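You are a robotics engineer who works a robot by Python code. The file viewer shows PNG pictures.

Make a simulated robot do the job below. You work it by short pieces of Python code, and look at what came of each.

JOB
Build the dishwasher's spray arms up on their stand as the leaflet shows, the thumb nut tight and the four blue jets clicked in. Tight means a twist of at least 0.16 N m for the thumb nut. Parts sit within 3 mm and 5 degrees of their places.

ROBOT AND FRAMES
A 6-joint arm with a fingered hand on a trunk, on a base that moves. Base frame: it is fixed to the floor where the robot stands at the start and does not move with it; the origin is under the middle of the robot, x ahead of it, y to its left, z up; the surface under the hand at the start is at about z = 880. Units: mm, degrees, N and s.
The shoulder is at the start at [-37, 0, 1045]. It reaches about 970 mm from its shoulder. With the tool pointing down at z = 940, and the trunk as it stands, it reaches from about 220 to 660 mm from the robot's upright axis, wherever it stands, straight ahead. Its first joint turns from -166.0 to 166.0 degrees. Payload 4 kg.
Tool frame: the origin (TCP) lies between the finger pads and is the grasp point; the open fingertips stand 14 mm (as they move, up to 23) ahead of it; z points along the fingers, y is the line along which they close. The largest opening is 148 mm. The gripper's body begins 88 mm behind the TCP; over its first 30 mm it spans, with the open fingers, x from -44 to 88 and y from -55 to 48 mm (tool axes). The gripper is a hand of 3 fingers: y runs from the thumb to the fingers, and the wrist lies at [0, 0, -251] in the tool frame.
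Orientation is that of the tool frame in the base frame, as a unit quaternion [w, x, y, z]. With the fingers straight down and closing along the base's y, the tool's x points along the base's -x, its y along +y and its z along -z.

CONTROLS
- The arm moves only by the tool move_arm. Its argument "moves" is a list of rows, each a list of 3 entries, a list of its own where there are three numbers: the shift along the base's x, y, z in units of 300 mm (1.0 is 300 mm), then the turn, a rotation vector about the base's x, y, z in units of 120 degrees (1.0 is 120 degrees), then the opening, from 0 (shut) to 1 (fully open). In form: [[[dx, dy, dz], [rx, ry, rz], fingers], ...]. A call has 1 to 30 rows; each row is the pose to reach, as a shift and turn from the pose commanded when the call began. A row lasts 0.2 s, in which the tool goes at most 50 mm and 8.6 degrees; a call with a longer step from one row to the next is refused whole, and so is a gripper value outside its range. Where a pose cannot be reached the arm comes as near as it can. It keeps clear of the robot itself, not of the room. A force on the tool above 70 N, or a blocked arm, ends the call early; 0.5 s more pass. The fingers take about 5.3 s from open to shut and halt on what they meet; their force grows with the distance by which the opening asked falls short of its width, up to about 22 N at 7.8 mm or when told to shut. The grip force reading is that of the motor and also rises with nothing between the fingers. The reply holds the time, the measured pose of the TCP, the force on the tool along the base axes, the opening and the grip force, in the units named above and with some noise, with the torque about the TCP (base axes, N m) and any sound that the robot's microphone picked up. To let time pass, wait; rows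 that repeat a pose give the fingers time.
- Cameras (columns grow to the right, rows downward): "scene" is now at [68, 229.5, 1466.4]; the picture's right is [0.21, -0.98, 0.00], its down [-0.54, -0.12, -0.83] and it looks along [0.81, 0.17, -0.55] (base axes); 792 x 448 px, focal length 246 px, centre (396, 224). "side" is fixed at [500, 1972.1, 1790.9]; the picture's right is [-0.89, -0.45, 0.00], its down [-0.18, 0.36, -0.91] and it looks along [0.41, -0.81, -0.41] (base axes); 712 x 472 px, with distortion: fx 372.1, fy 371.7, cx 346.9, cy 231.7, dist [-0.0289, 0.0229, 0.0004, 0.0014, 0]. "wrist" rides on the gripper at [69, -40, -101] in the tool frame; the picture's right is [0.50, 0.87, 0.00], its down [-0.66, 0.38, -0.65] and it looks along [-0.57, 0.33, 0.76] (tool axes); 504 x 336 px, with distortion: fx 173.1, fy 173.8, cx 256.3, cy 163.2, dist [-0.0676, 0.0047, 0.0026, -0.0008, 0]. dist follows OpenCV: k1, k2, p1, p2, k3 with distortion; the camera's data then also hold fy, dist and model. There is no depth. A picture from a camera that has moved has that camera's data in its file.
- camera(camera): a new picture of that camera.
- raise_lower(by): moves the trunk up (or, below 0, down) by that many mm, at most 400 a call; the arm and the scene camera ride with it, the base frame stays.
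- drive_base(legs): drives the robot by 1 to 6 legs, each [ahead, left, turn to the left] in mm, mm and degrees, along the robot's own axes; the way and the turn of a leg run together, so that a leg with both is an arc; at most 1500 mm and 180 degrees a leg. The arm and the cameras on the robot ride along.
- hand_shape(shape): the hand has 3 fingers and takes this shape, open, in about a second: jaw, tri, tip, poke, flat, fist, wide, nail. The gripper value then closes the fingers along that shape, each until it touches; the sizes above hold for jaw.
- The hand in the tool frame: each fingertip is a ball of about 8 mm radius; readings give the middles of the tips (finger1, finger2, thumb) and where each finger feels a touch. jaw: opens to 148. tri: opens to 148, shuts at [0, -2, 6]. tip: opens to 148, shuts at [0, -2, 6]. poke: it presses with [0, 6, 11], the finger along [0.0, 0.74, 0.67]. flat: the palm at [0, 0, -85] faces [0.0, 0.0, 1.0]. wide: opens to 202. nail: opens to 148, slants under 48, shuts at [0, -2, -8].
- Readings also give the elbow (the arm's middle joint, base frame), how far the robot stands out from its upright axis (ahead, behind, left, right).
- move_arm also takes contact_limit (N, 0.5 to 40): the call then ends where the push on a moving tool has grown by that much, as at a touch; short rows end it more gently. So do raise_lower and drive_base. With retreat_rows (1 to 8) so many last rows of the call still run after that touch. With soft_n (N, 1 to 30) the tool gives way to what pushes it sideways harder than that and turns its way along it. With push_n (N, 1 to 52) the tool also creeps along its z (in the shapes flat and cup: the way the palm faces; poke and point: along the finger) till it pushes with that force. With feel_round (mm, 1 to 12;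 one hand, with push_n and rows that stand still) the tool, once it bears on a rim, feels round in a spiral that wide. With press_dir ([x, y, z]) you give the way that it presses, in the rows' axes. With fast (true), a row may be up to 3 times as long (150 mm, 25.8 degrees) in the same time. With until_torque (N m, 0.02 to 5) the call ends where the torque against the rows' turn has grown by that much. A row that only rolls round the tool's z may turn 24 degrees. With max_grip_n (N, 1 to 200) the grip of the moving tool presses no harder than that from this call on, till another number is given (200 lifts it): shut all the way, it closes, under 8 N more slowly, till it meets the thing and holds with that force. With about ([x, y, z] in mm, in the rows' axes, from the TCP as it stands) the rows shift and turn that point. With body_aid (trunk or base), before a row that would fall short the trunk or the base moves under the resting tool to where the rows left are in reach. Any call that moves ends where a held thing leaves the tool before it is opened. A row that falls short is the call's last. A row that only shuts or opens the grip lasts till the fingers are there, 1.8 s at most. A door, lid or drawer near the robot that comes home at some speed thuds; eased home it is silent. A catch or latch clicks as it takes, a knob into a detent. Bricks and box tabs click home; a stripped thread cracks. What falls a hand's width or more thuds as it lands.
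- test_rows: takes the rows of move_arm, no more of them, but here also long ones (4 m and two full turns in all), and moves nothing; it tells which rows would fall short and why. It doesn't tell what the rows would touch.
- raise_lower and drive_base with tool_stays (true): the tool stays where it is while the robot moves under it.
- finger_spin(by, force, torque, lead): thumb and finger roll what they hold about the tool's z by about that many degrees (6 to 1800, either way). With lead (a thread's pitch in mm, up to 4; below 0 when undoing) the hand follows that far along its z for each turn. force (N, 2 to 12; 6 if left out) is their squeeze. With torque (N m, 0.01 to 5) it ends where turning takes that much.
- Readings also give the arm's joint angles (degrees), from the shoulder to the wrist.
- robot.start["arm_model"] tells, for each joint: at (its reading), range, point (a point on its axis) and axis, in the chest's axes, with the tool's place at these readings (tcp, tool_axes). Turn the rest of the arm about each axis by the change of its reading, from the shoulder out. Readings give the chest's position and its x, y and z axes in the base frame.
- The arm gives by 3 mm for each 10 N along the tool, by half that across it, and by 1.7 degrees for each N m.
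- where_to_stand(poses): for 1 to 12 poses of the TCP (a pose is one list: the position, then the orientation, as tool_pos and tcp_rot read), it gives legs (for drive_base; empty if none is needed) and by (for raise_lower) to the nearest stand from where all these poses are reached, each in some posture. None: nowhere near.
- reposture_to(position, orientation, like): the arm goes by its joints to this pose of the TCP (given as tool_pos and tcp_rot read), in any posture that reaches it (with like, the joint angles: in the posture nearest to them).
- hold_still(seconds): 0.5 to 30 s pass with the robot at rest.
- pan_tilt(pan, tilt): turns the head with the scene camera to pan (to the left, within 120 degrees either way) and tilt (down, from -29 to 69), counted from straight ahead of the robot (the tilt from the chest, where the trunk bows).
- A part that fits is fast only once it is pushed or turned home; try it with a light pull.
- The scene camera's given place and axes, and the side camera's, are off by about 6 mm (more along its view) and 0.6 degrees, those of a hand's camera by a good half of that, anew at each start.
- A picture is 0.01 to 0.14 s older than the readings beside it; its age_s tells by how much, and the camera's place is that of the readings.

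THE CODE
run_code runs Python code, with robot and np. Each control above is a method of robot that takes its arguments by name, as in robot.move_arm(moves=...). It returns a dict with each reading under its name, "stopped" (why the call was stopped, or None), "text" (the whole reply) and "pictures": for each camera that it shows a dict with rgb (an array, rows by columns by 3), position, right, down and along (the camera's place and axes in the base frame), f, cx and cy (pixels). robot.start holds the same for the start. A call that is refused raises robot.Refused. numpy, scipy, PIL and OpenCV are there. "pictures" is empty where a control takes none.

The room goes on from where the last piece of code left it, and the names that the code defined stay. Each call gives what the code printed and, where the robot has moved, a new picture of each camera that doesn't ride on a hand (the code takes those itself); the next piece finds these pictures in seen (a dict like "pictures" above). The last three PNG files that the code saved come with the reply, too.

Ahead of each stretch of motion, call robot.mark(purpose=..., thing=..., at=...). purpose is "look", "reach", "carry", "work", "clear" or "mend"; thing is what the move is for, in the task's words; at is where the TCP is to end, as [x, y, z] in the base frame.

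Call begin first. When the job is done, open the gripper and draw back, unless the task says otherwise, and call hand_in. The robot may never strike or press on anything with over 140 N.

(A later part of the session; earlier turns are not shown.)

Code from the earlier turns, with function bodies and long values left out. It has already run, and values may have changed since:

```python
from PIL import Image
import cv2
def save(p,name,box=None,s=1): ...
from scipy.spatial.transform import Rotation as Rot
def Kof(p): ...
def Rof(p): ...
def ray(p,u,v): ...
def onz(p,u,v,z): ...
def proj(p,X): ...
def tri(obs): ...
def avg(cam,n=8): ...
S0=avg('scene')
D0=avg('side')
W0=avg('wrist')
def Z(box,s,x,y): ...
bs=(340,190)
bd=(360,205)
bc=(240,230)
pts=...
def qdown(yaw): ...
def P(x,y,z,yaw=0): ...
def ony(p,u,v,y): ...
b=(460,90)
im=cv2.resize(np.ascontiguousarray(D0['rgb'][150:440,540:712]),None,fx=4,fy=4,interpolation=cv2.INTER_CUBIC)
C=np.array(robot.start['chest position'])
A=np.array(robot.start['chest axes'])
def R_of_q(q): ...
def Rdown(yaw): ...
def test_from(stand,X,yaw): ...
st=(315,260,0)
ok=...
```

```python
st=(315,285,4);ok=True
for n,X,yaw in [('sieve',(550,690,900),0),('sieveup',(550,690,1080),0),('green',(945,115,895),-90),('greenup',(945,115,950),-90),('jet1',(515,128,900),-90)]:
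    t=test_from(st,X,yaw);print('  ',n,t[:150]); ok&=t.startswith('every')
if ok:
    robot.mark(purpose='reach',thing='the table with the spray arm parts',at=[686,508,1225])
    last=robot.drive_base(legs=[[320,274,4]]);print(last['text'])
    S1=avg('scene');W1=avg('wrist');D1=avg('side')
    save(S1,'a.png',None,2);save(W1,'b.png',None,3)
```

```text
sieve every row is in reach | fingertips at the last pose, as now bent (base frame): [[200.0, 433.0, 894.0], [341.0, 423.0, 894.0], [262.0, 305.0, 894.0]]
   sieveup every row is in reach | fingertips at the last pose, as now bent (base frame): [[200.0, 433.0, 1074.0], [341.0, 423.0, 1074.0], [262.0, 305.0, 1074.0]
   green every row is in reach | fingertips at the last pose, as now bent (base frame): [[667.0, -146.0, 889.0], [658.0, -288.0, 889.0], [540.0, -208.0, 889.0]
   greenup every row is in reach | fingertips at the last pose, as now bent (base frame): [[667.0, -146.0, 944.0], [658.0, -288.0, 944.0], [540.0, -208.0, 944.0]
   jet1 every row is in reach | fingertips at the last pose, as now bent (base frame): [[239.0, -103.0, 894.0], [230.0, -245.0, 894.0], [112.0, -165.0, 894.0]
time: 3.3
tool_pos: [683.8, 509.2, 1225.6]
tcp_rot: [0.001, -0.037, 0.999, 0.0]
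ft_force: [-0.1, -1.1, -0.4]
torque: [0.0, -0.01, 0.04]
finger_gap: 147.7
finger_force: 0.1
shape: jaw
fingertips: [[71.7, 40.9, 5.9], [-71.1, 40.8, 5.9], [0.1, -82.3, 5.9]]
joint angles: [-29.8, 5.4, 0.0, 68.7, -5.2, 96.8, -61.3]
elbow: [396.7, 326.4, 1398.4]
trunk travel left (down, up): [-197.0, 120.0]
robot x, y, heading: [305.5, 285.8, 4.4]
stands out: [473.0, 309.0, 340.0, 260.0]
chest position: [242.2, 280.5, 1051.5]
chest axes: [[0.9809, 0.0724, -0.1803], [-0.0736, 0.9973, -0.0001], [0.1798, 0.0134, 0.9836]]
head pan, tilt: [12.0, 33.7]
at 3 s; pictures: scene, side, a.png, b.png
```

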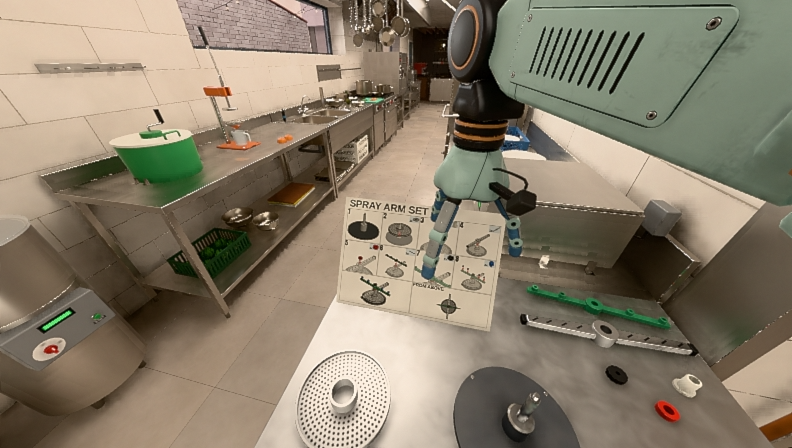

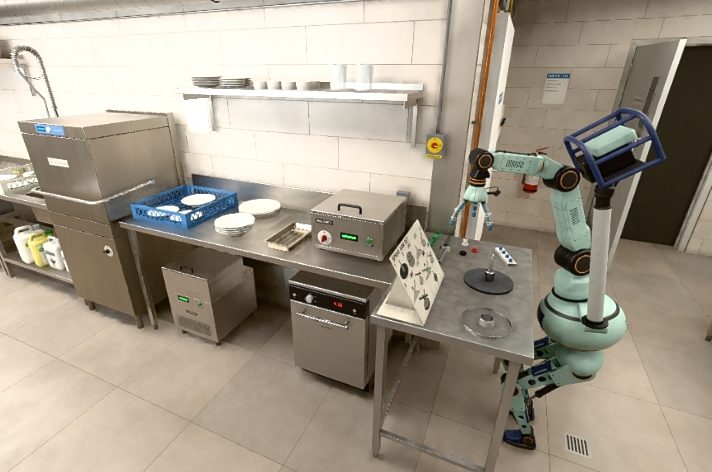

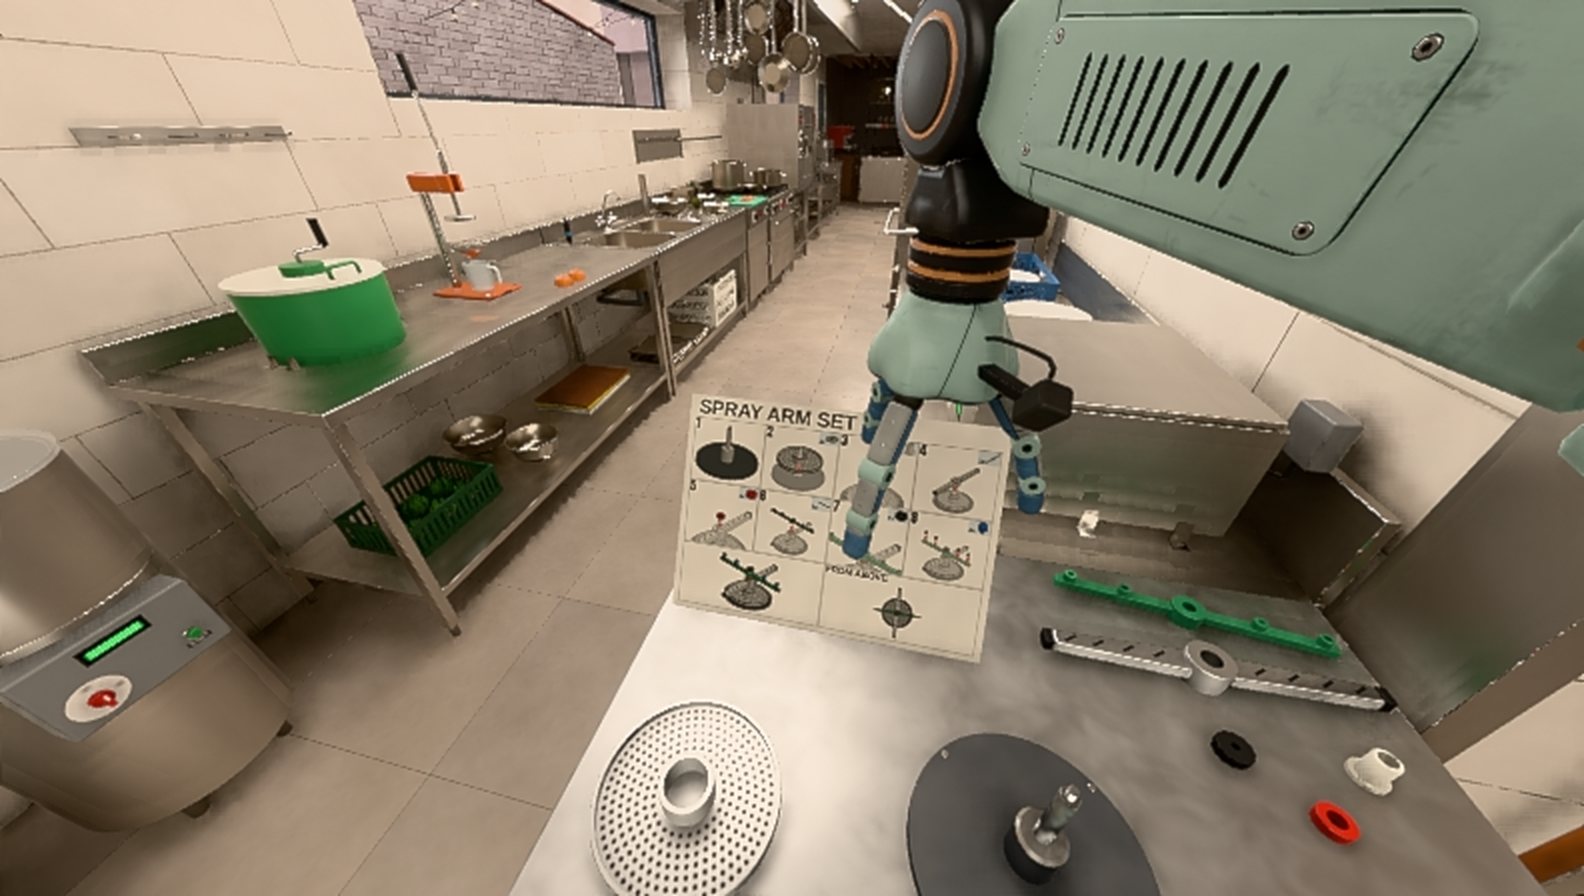

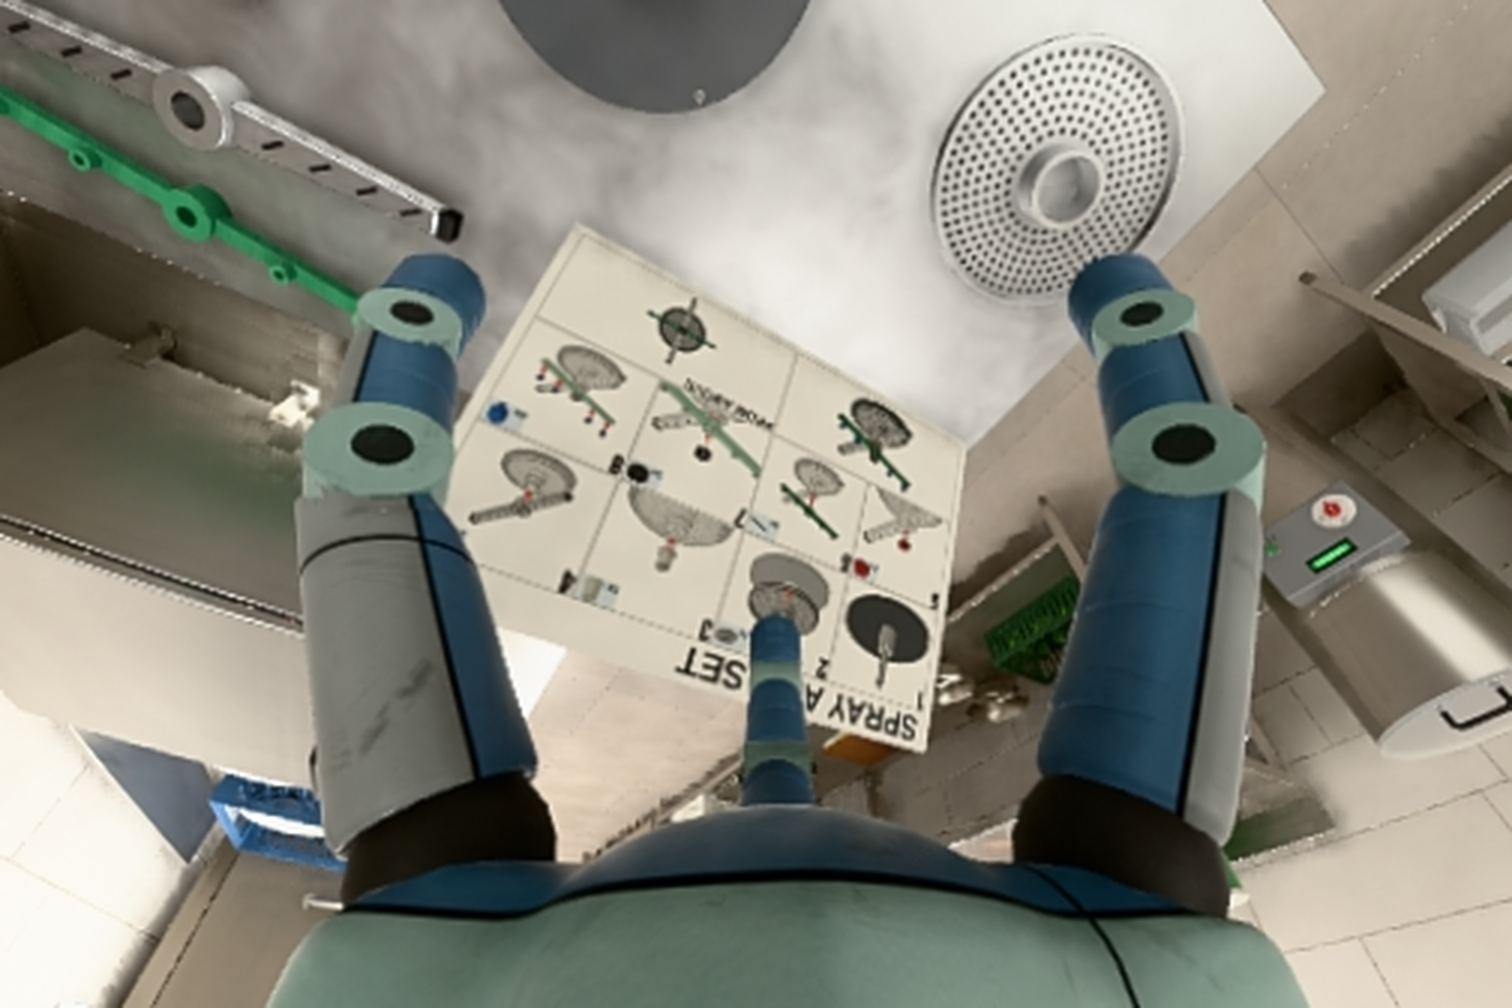

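```python
def cub(p,name,box,s,rot=0):
    a=np.ascontiguousarray(np.asarray(p['rgb'])[box[1]:box[3],box[0]:box[2]])
    a=cv2.resize(a,None,fx=s,fy=s,interpolation=cv2.INTER_CUBIC)
    Image.fromarray(a).rotate(rot,expand=True).save(name)
o=(0,0)
BL,e1=tri([(S1,*Z(o,2,674,603)),(W1,*Z(o,3,968,448)),(D0,*Z(bd,6,378,722))])
BR,e2=tri([(S1,*Z(o,2,979,662)),(W1,*Z(o,3,578,222)),(D0,*Z(bd,6,507,415))])
TL,e3=tri([(S1,*Z(o,2,692,394)),(W1,*Z(o,3,927,753)),(D0,*Z(bd,6,175,320))])
print(BL,BR,TL,e1,e2,e3)
def warp(p,O,U,V,w,h):
    g=np.stack(np.meshgrid(np.linspace(0,1,w),np.linspace(0,1,h)),-1).reshape(-1,2)
    X=O+g[:,:1]*U+g[:,1:]*V
    Xc=(X-np.array(p['position']))@Rof(p).T; K,d=Kof(p)
    x=Xc[:,0]/Xc[:,2];y=Xc[:,1]/Xc[:,2];r2=x*x+y*y
    k=1+d[0]*r2+d[1]*r2*r2+d[4]*r2**3
    u=(x*k+2*d[2]*x*y+d[3]*(r2+2*x*x))*K[0,0]+K[0,2];v=(y*k+d[2]*(r2+2*y*y)+2*d[3]*x*y)*K[1,1]+K[1,2]
    u[Xc[:,2]<=0]=-10
    return cv2.remap(np.asarray(p['rgb']),u.reshape(h,w).astype(np.float32),v.reshape(h,w).astype(np.float32),cv2.INTER_CUBIC)
Image.fromarray(warp(W1,TL,BR-BL,BL-TL,1300,1000)).save('a.png')
Image.fromarray(warp(S1,TL,BR-BL,BL-TL,1300,1000)).save('b.png')
cub(S1,'c.png',(490,270,720,448),6)
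```

```text
[763.63 814.57 888.27] [784.31 394.72 890.38] [ 911.55  824.74 1147.77] [array([ 0.3, -1.3]), array([ 0.2, -0.7]), array([0.3, 0.4])] [array([-0.2, -0.4]), array([-0. , -0.6]), array([-0.1,  0. ])] [array([ 0.6, -0. ]), array([0.6, 0.3]), array([-0.1,  0.2])]
at 3 s; pictures: a.png, b.png, c.png
```

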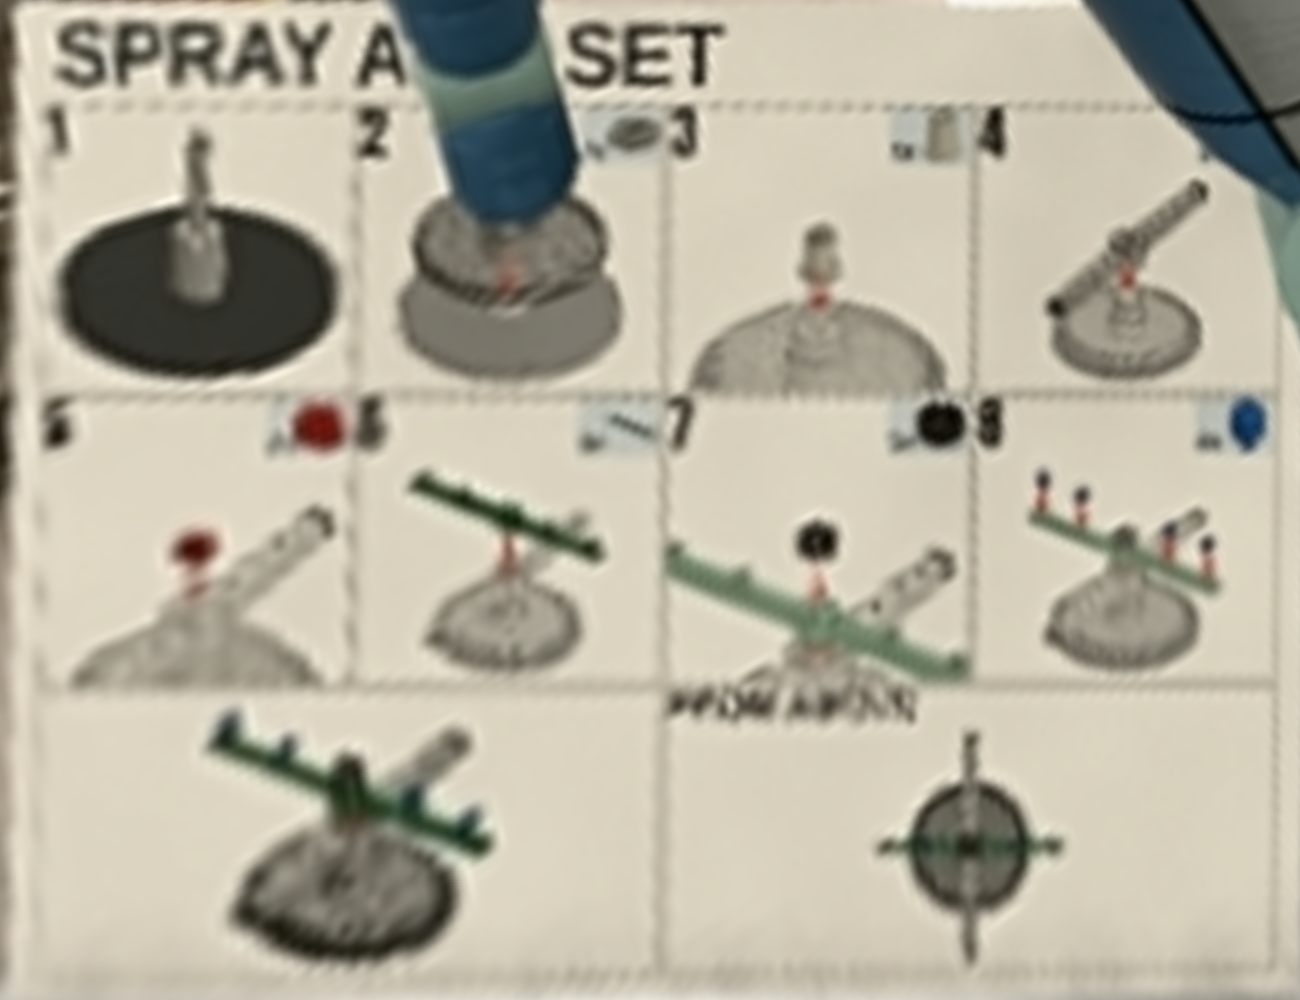

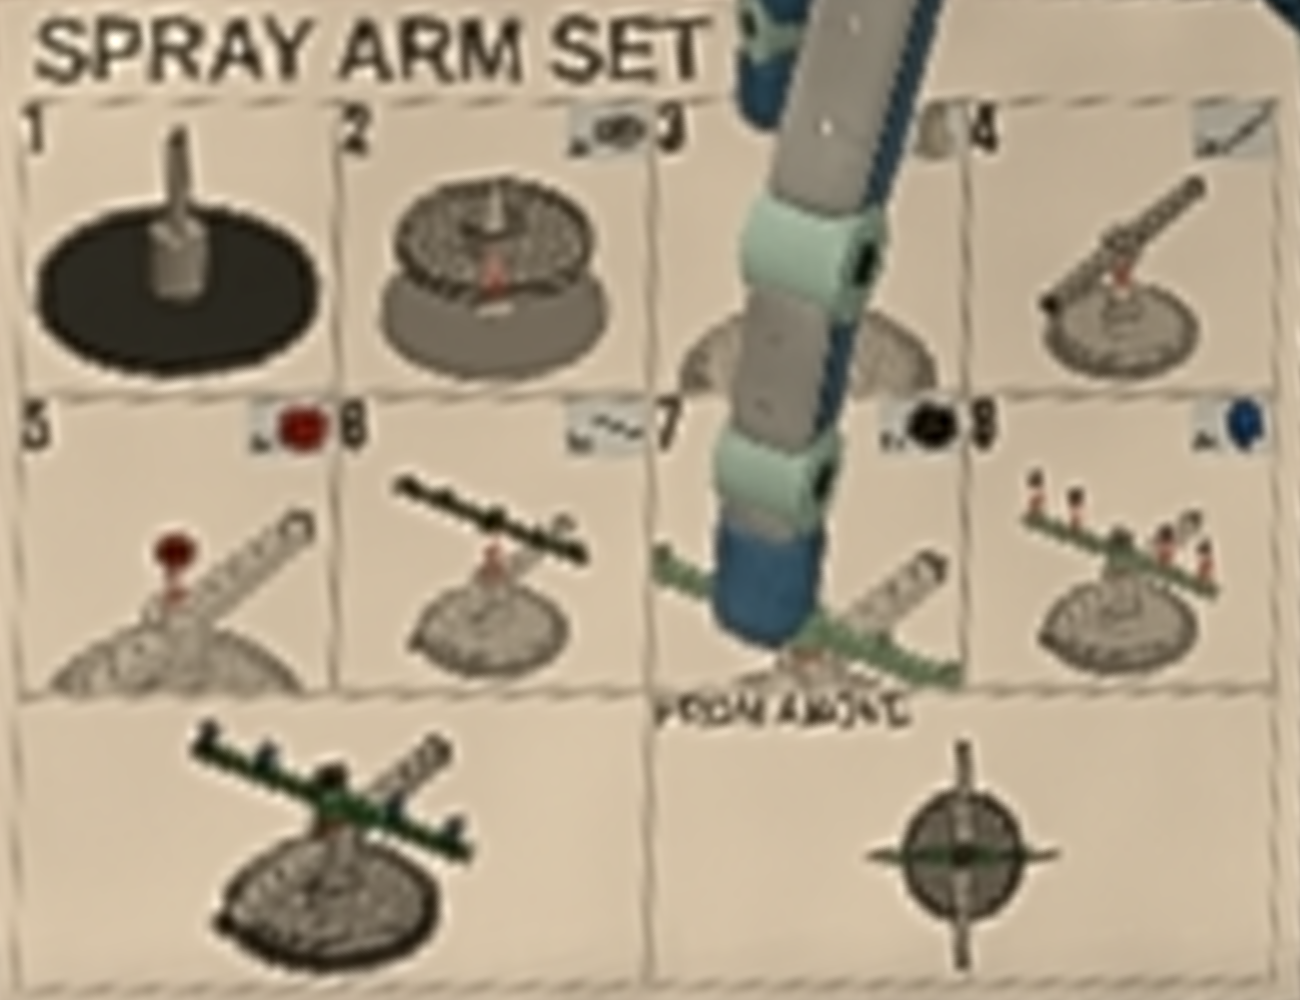

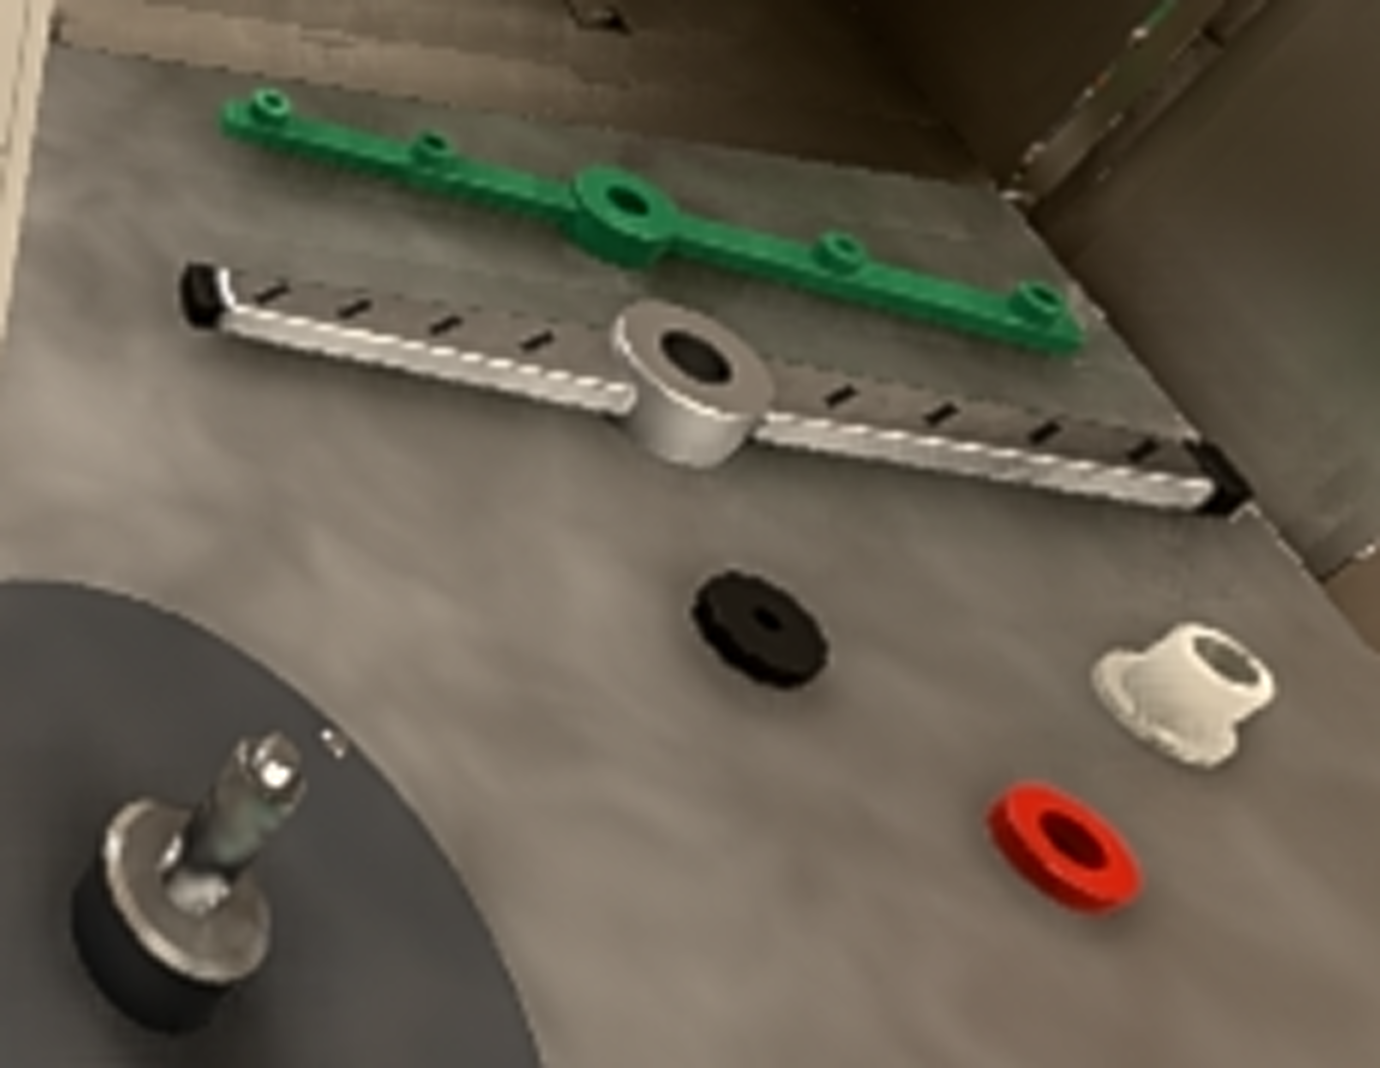

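```python
robot.mark(purpose='look',thing='the stand and the parts',at=[684,509,1226])
last=robot.pan_tilt(pan=-8,tilt=58);print(last['text'])
S2=avg('scene');print({k:v for k,v in S2.items() if k!='rgb'})
save(S2,'a.png',(250,80,720,448),3)
```

```text
time: 4.6
tool_pos: [683.8, 509.2, 1225.7]
tcp_rot: [0.001, -0.037, 0.999, 0.0]
ft_force: [0.5, 0.6, 0.0]
torque: [-0.05, 0.02, 0.04]
finger_gap: 147.7
finger_force: 0.0
shape: jaw
fingertips: [[71.7, 40.9, 5.9], [-71.1, 40.8, 5.9], [0.1, -82.3, 5.9]]
joint angles: [-29.8, 5.4, 0.0, 68.7, -5.2, 96.8, -61.3]
elbow: [398.4, 327.6, 1398.8]
trunk travel left (down, up): [-197.0, 120.0]
robot x, y, heading: [305.7, 286.0, 4.4]
stands out: [473.0, 309.0, 343.0, 260.0]
chest position: [242.2, 280.5, 1051.5]
chest axes: [[0.981, 0.0725, -0.18], [-0.0737, 0.9973, 0.0], [0.1795, 0.0133, 0.9837]]
head pan, tilt: [-8.0, 58.0]
{'position': array([ 342. ,  488.4, 1430.7]), 'right': array([-0.07, -1.  ,  0.  ]), 'down': array([-0.85,  0.06, -0.53]), 'along': array([ 0.53, -0.03, -0.85]), 'f': 245.8, 'cx': 396.0, 'cy': 224.0, 'age_s': 0.033}
at 5 s; pictures: scene, side, a.png
```

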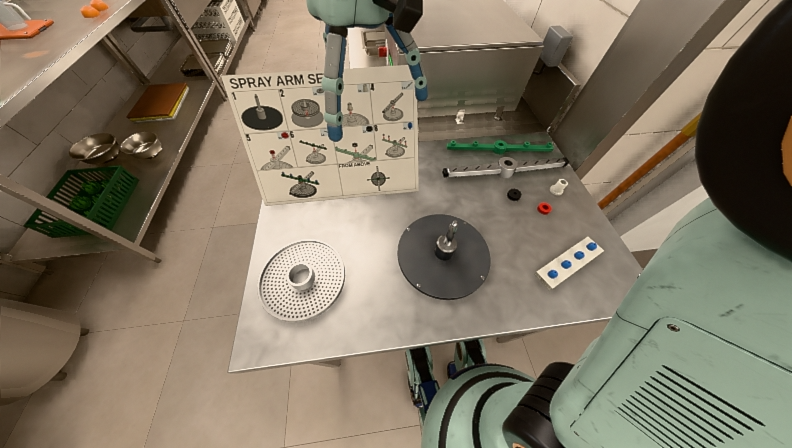

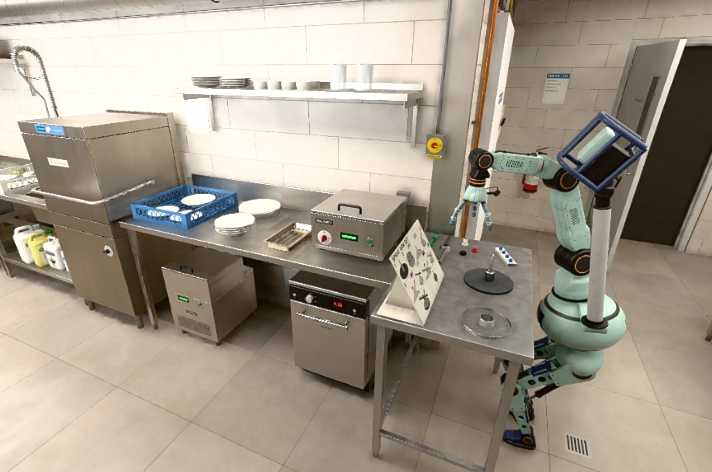

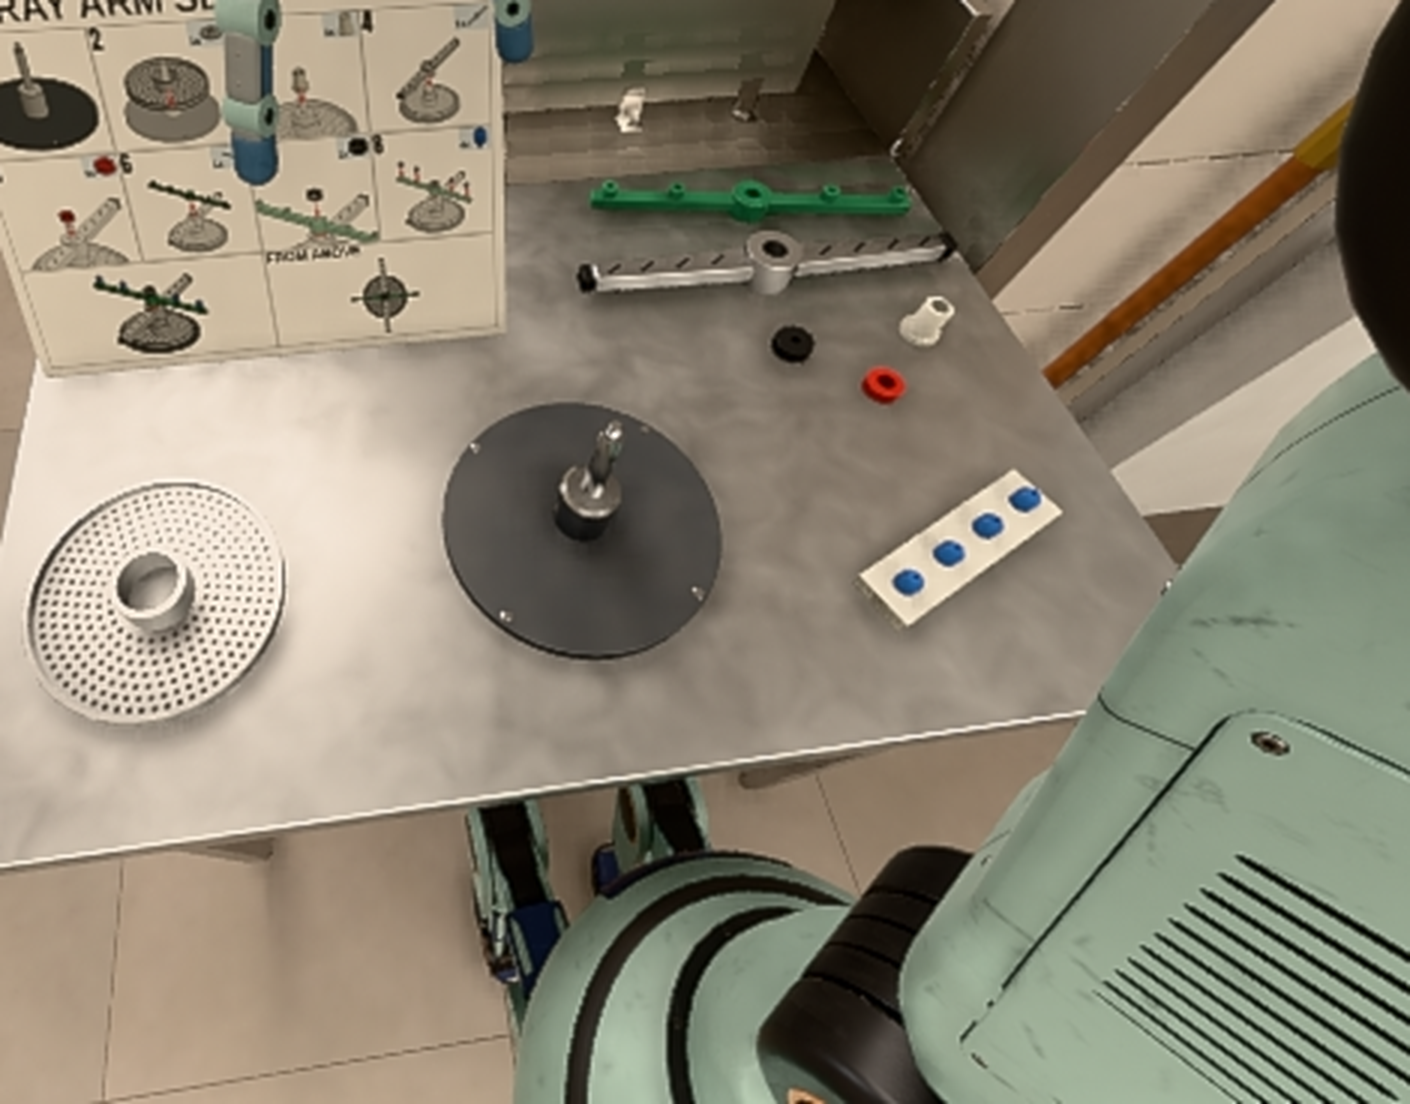

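```python
from scipy.optimize import least_squares
for p in (S0,S1,S2): p['cam']='scene'
for p in (W0,W1): p['cam']='wrist'
for p in (D0,D1): p['cam']='side'
b2=(250,80);b1=(490,270)
pts['tip']+=[(S2,*Z(b2,3,614,428)),(S1,*Z(b1,6,277,750))]
pts['boss']+=[(S2,*Z(b2,3,590,492)),(S1,*Z(b1,6,187,890))]
pts['nut']=[(S0,*Z(bs,5,620,334)),(D0,*Z(bd,6,618,283)),(S2,*Z(b2,3,795,340)),(S1,*Z(b1,6,767,619))]
pts['red']=[(S0,*Z(bs,5,729,404)),(D0,*Z(bd,6,688,267)),(S2,*Z(b2,3,886,382)),(S1,*Z(b1,6,1074,838)),(W0,*Z(o,2,334,281))]
pts['sieve']+=[(S2,*Z(b2,3,150,587)),(S1,*Z(o,2,685,785)),(W1,*Z(o,3,1068,190))]
pts['steel']+=[(S2,*Z(b2,3,774,248)),(S1,*Z(b1,6,696,357)),(W1,*Z(o,3,186,110))]
pts['jet1']+=[(S2,*Z(b2,3,908,582))]
pts['jet2']=[(S0,*Z(bs,5,717,597)),(D0,*Z(bd,6,883,306)),(W0,*Z(o,2,378,196)),(S2,*Z(b2,3,948,553))]
pts['jet3']=[(S0,*Z(bs,5,791,579)),(D0,*Z(bd,6,863,282)),(W0,*Z(o,2,343,195)),(S2,*Z(b2,3,987,525))]
pts['jet4']=[(S0,*Z(bs,5,863,562)),(D0,*Z(bd,6,844,260)),(S2,*Z(b2,3,1025,499))]
pts['green']=[(S0,*Z(bs,5,634,177)),(S2,*Z(b2,3,751,192)),(S1,*Z(b1,6,626,200)),(W1,*Z(o,3,186,214))]
pts['bush']=[(S0,*Z(bs,5,824,322)),(S2,*Z(b2,3,938,306)),(S1,*Z(b1,6,1226,661)),(D0,*Z(bd,6,633,204))]
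pts['g1']=[(S2,*Z(b2,3,610,186)),(S1,*Z(b1,6,271,101))]
pts['g2']=[(S2,*Z(b2,3,677,188)),(S1,*Z(b1,6,432,143)),(W1,*Z(o,3,279,273))]
pts['g3']=[(S2,*Z(b2,3,831,191)),(S1,*Z(b1,6,842,247)),(W1,*Z(o,3,81,158))]
pts['g4']=[(S2,*Z(b2,3,899,192)),(S1,*Z(b1,6,1043,297))]
pts['BL']=[(S1,*Z(o,2,674,603)),(W1,*Z(o,3,968,448)),(D0,*Z(bd,6,378,722)),(S2,*Z(b2,3,46,376))]
pts['BR']=[(S1,*Z(o,2,979,662)),(W1,*Z(o,3,578,222)),(D0,*Z(bd,6,507,415)),(S2,*Z(b2,3,506,331))]
pts['TL']=[(S1,*Z(o,2,692,394)),(W1,*Z(o,3,927,753)),(D0,*Z(bd,6,175,320)),(S0,*Z((280,145),8,88,97))]
pts['tFL']=[(S0,214,317.5),(D0,*Z(bd,6,1043,915)),(W1,*Z(o,3,1325,91)),(S2,229,372)]
pts['sc1']=[(S0,*Z(bc,6,722,403)),(S2,*Z(b2,3,505,616)),(W0,*Z(o,2,603,292))]
pts['sc2']=[(S0,*Z(bc,6,1026,442)),(S2,*Z(b2,3,699,593)),(W0,*Z(o,2,519,252))]
pts['sc3']=[(S0,*Z(bc,6,1050,223)),(S2,*Z(b2,3,646,428)),(W0,*Z(o,2,479,324)),(S1,*Z(b1,6,333,742))]
pts['sc4']=[(S0,*Z(bc,6,792,199)),(S2,*Z(b2,3,475,447)),(W1,*Z(o,3,699,97)),(S1,*Z(o,2,945,754))]
pts.pop('tFR')
CAL={'scene':np.zeros(6),'wrist':np.zeros(6),'side':np.zeros(6)}
def cor(p,cal=None):
    c=(cal or CAL)[p['cam']]; R=Rof(p); q=dict(p)
    q['position']=np.array(p['position'])+R.T@c[:3]
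    R2=Rot.from_rotvec(np.radians(c[3:6])).as_matrix()@R
    q['right'],q['down'],q['along']=R2
    return q
def bundle(pts):
    names=list(pts);X0=np.array([tri(pts[k])[0] for k in names])
    sig=np.r_[4,4,7,.45,.45,.45, 2,2,4,.25,.25,.25, 4,4,7,.45,.45,.45]
    def f(x):
        cal={'scene':x[:6],'wrist':x[6:12],'side':x[12:18]};X=x[18:].reshape(-1,3);r=[x[:18]/sig];cache={}
        for k,Xk in zip(names,X):
            for p,u,v in pts[k]:
                if id(p) not in cache: cache[id(p)]=cor(p,cal)
                r.append((proj(cache[id(p)],Xk)[0]-[u,v])/0.35)
        return np.concatenate(r)
    s=least_squares(f,np.r_[np.zeros(18),X0.ravel()],loss='soft_l1')
    x=s.x;print('rms',np.sqrt(np.mean(s.fun[18:]**2))*.35)
    return {'scene':x[:6],'wrist':x[6:12],'side':x[12:18]},dict(zip(names,x[18:].reshape(-1,3)))
CAL,XP=bundle(pts)
print(CAL)
for k,v in XP.items(): print(k,v)
def top(p,c,half,z,s=6,grid=10):
    # view from above: up = +x, left = +y
    n=int(2*half*s)+1
    a=warp(cor(p),np.array([c[0]+half,c[1]+half,z]),np.array([0,-2*half,0.]),np.array([-2*half,0,0.]),n,n).copy()
    b=a.copy()
    if grid:
        for g in np.arange(-(half//grid)*grid,half+1,grid):
            i=int(round((half+g)*s));col=(255,0,0) if g==0 else (0,255,255)
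            cv2.line(b,(i,0),(i,n),col,1);cv2.line(b,(0,i),(n,i),col,1)
    return cv2.addWeighted(a,.65,b,.35,0)
def row(ims,name): Image.fromarray(np.hstack(ims)).save(name)
row([top(p,XP['sieve'],40,XP['sieve'][2]) for p in (S1,S2,W1)],'a.png')
row([top(p,XP['boss'],40,XP['boss'][2]) for p in (S1,S2,W0)],'b.png')
```

```text
rms 0.3119463981094324
{'scene': array([-0.49, -0.87,  7.85,  0.2 , -0.35, -0.25]), 'wrist': array([ 0.1 ,  0.04, -1.33, -0.25, -0.01, -0.05]), 'side': array([ 4.23,  0.71,  2.55, -0.04,  0.07, -0.  ])}
tip [ 590.08  357.63 1026.72]
boss [588.46 357.   938.11]
nut [749.35 131.84 897.85]
red [700.6   63.08 893.28]
sieve [549.51 683.79 911.55]
jet1 [514.76 126.77 903.66]
steel [847.6  126.13 915.08]
tFL [376.94 800.45 881.64]
jet2 [535.17  86.99 903.45]
jet3 [555.27  47.05 903.63]
jet4 [575.68   5.3  902.48]
green [936.8  118.75 906.54]
bush [762.96   1.48 918.12]
g1 [962.14 262.1  901.97]
g2 [943.56 197.77 912.12]
g3 [932.81  37.01 907.28]
g4 [935.88 -42.33 898.74]
BL [763.22 810.49 888.48]
BR [782.94 393.95 891.4 ]
TL [ 909.93  820.28 1147.25]
sc1 [513.12 426.68 896.36]
sc2 [519.48 281.04 897.06]
sc3 [663.71 290.43 898.56]
sc4 [658.36 433.61 894.18]
at 5 s; pictures: a.png, b.png
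```

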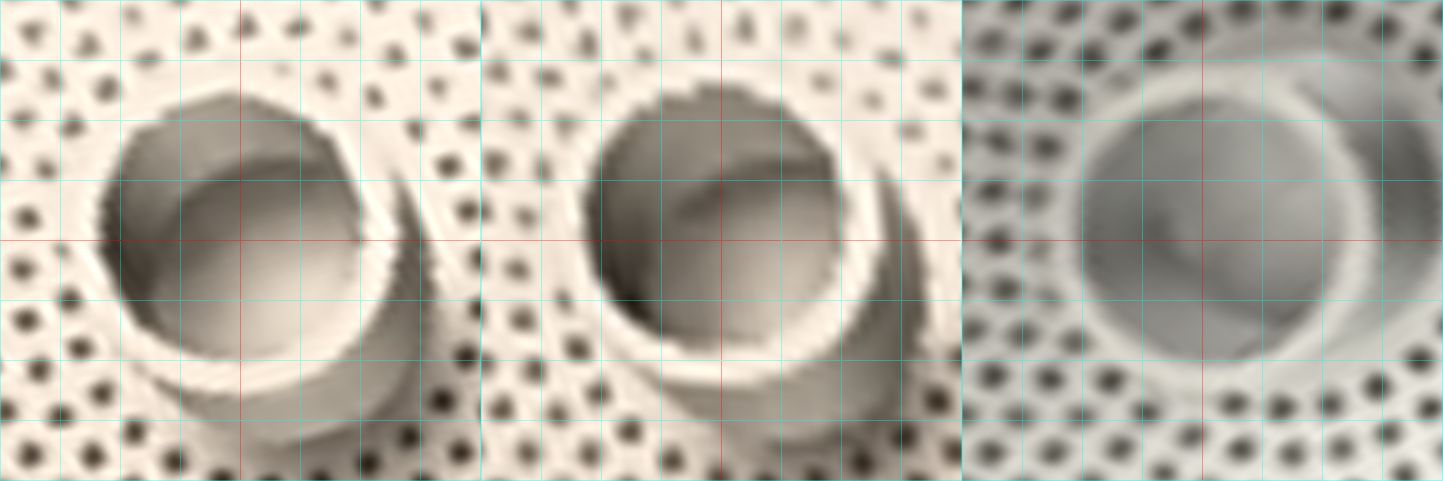

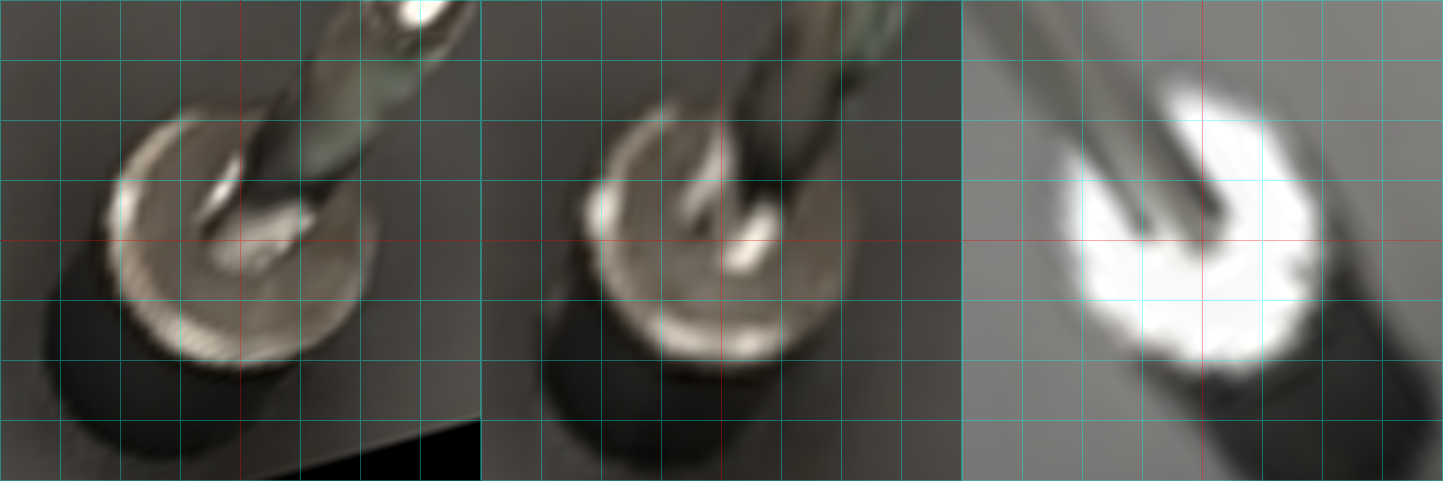

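```python
GAP=148.0
def pos(r=None): return np.array((r or last)['tool_pos'],float)
def rot(r=None): return R_of_q((r or last)['tcp_rot'])
def yaw_now(r=None):
    y=rot(r).apply([0,1,0]); a=np.degrees(np.arctan2(-y[0],y[1]))
    return a-360 if a>110 else a
def plan(wps,yaw=None,gap=None,v=46,blend=40,turn=(0,1),acc=14,vend=5,R1=None):
    p0=pos();R0=rot();y0=yaw_now();yaw=y0 if yaw is None else yaw
    W=[p0]+[np.array(w,float) for w in wps];Pp=[W[0]]
    for i in range(1,len(W)-1):
        a,b,c=W[i-1:i+2];bl=blend[i-1] if hasattr(blend,'__len__') else blend
        la,lc=np.linalg.norm(a-b),np.linalg.norm(c-b)
        A=b+(a-b)/la*min(bl,la*.5);C=b+(c-b)/lc*min(bl,lc*.5)
        Pp+=[(1-t)**2*A+2*t*(1-t)*b+t*t*C for t in np.linspace(0,1,15)]
    Pp.append(W[-1]);Pp=np.array(Pp);s=np.r_[0,np.cumsum(np.linalg.norm(np.diff(Pp,axis=0),axis=1))];L=max(s[-1],1e-6)
    dy=yaw-y0
    if abs(dy)>1e-3: v=min(v,8.0*L*(turn[1]-turn[0])/abs(dy))
    n=1
    while True:
        st=np.array([min(v,acc*(i+.7),vend+acc*(n-1-i)) for i in range(n)])
        if st.sum()>=L: break
        n+=1
    ss=np.cumsum(st)/st.sum()*L
    E0=(R0*Rdown(y0).inv()).as_rotvec();E1=np.zeros(3) if R1 is None else np.radians(R1)
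    out=[]
    for x in ss:
        f=np.clip((x/L-turn[0])/(turn[1]-turn[0]),0,1)
        out.append((np.array([np.interp(x,s,Pp[:,k]) for k in range(3)]),Rot.from_rotvec(E0*(1-f)+E1*f)*Rdown(y0+dy*f)))
    return out
def rows_of(out,p0,R0,g): return [[[float(a) for a in (p-p0)/300],[float(a) for a in np.degrees((R*R0.inv()).as_rotvec())/120],float(g)] for p,R in out]
def brief(r=None):
    r=r or last
    skip=('elbow','trunk travel','robot x','stands out','chest','head pan','shape')
    print(' | '.join(l for l in r['text'].split('\n') if not l.startswith(skip)),'| yaw %.1f'%yaw_now(r),'| STOP:',r['stopped'])
def go(wps,yaw=None,gap=None,test=True,kw={},**k):
    global last,GAP
    out=plan(wps,yaw,**k)
    g=GAP if gap is None else gap
    p0,R0=pos(),rot()
    if test:
        t=robot.test_rows(moves=rows_of(out[::-1][::int(np.ceil(len(out)/30))][::-1],p0,R0,g/148))['text']
        if not t.startswith('every'): raise Exception(t)
    GAP=g
    while out:
        ch,out=out[:30],out[30:]
        last=robot.move_arm(moves=rows_of(ch,p0,R0,GAP/148),**kw);p0,R0=ch[-1]
        if last['stopped']: break
    brief();return last
def rel(steps,gap=None,**kw):
    global last,GAP
    if gap is not None: GAP=gap
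    last=robot.move_arm(moves=[[[float(a)/300 for a in s[:3]],[0,0,(s[3] if len(s)>3 else 0)/120],GAP/148] for s in steps],**kw);brief();return last
def wr(n=5):
    p=avg('wrist',n);p['cam']='wrist';p['r']=last;return p
def sc(n=4):
    p=avg('scene',n);p['cam']='scene';p['r']=last;return p
def sd(n=4):
    p=avg('side',n);p['cam']='side';p['r']=last;return p
robot.mark(purpose='reach',thing='strainer',at=[552,684,918])
go([[560,665,1060],[552,684,965]],yaw=0,gap=76,blend=70)
W2=wr();save(W2,'a.png',None,3)
row([top(W2,(552,684),45,z) for z in (905,909,913)],'b.png')
```

```text
time: 7.1 | tool_pos: [552.5, 684.3, 965.4] | tcp_rot: [0.0, 0.001, 1.0, -0.003] | ft_force: [0.3, -0.2, -0.2] | torque: [0.01, 0.0, 0.01] | finger_gap: 76.3 | finger_force: 0.0 | fingertips: [[40.7, 23.2, 5.9], [-39.5, 23.6, 6.1], [-0.1, -46.4, 5.3]] | joint angles: [-54.4, 16.7, 0.0, 100.6, -10.3, 57.1, -26.0] | joints allow a turn about the tool's z of: [200.0, -140.0] | yaw -0.1 | STOP: None
at 7 s; pictures: scene, side, a.png, b.png
```

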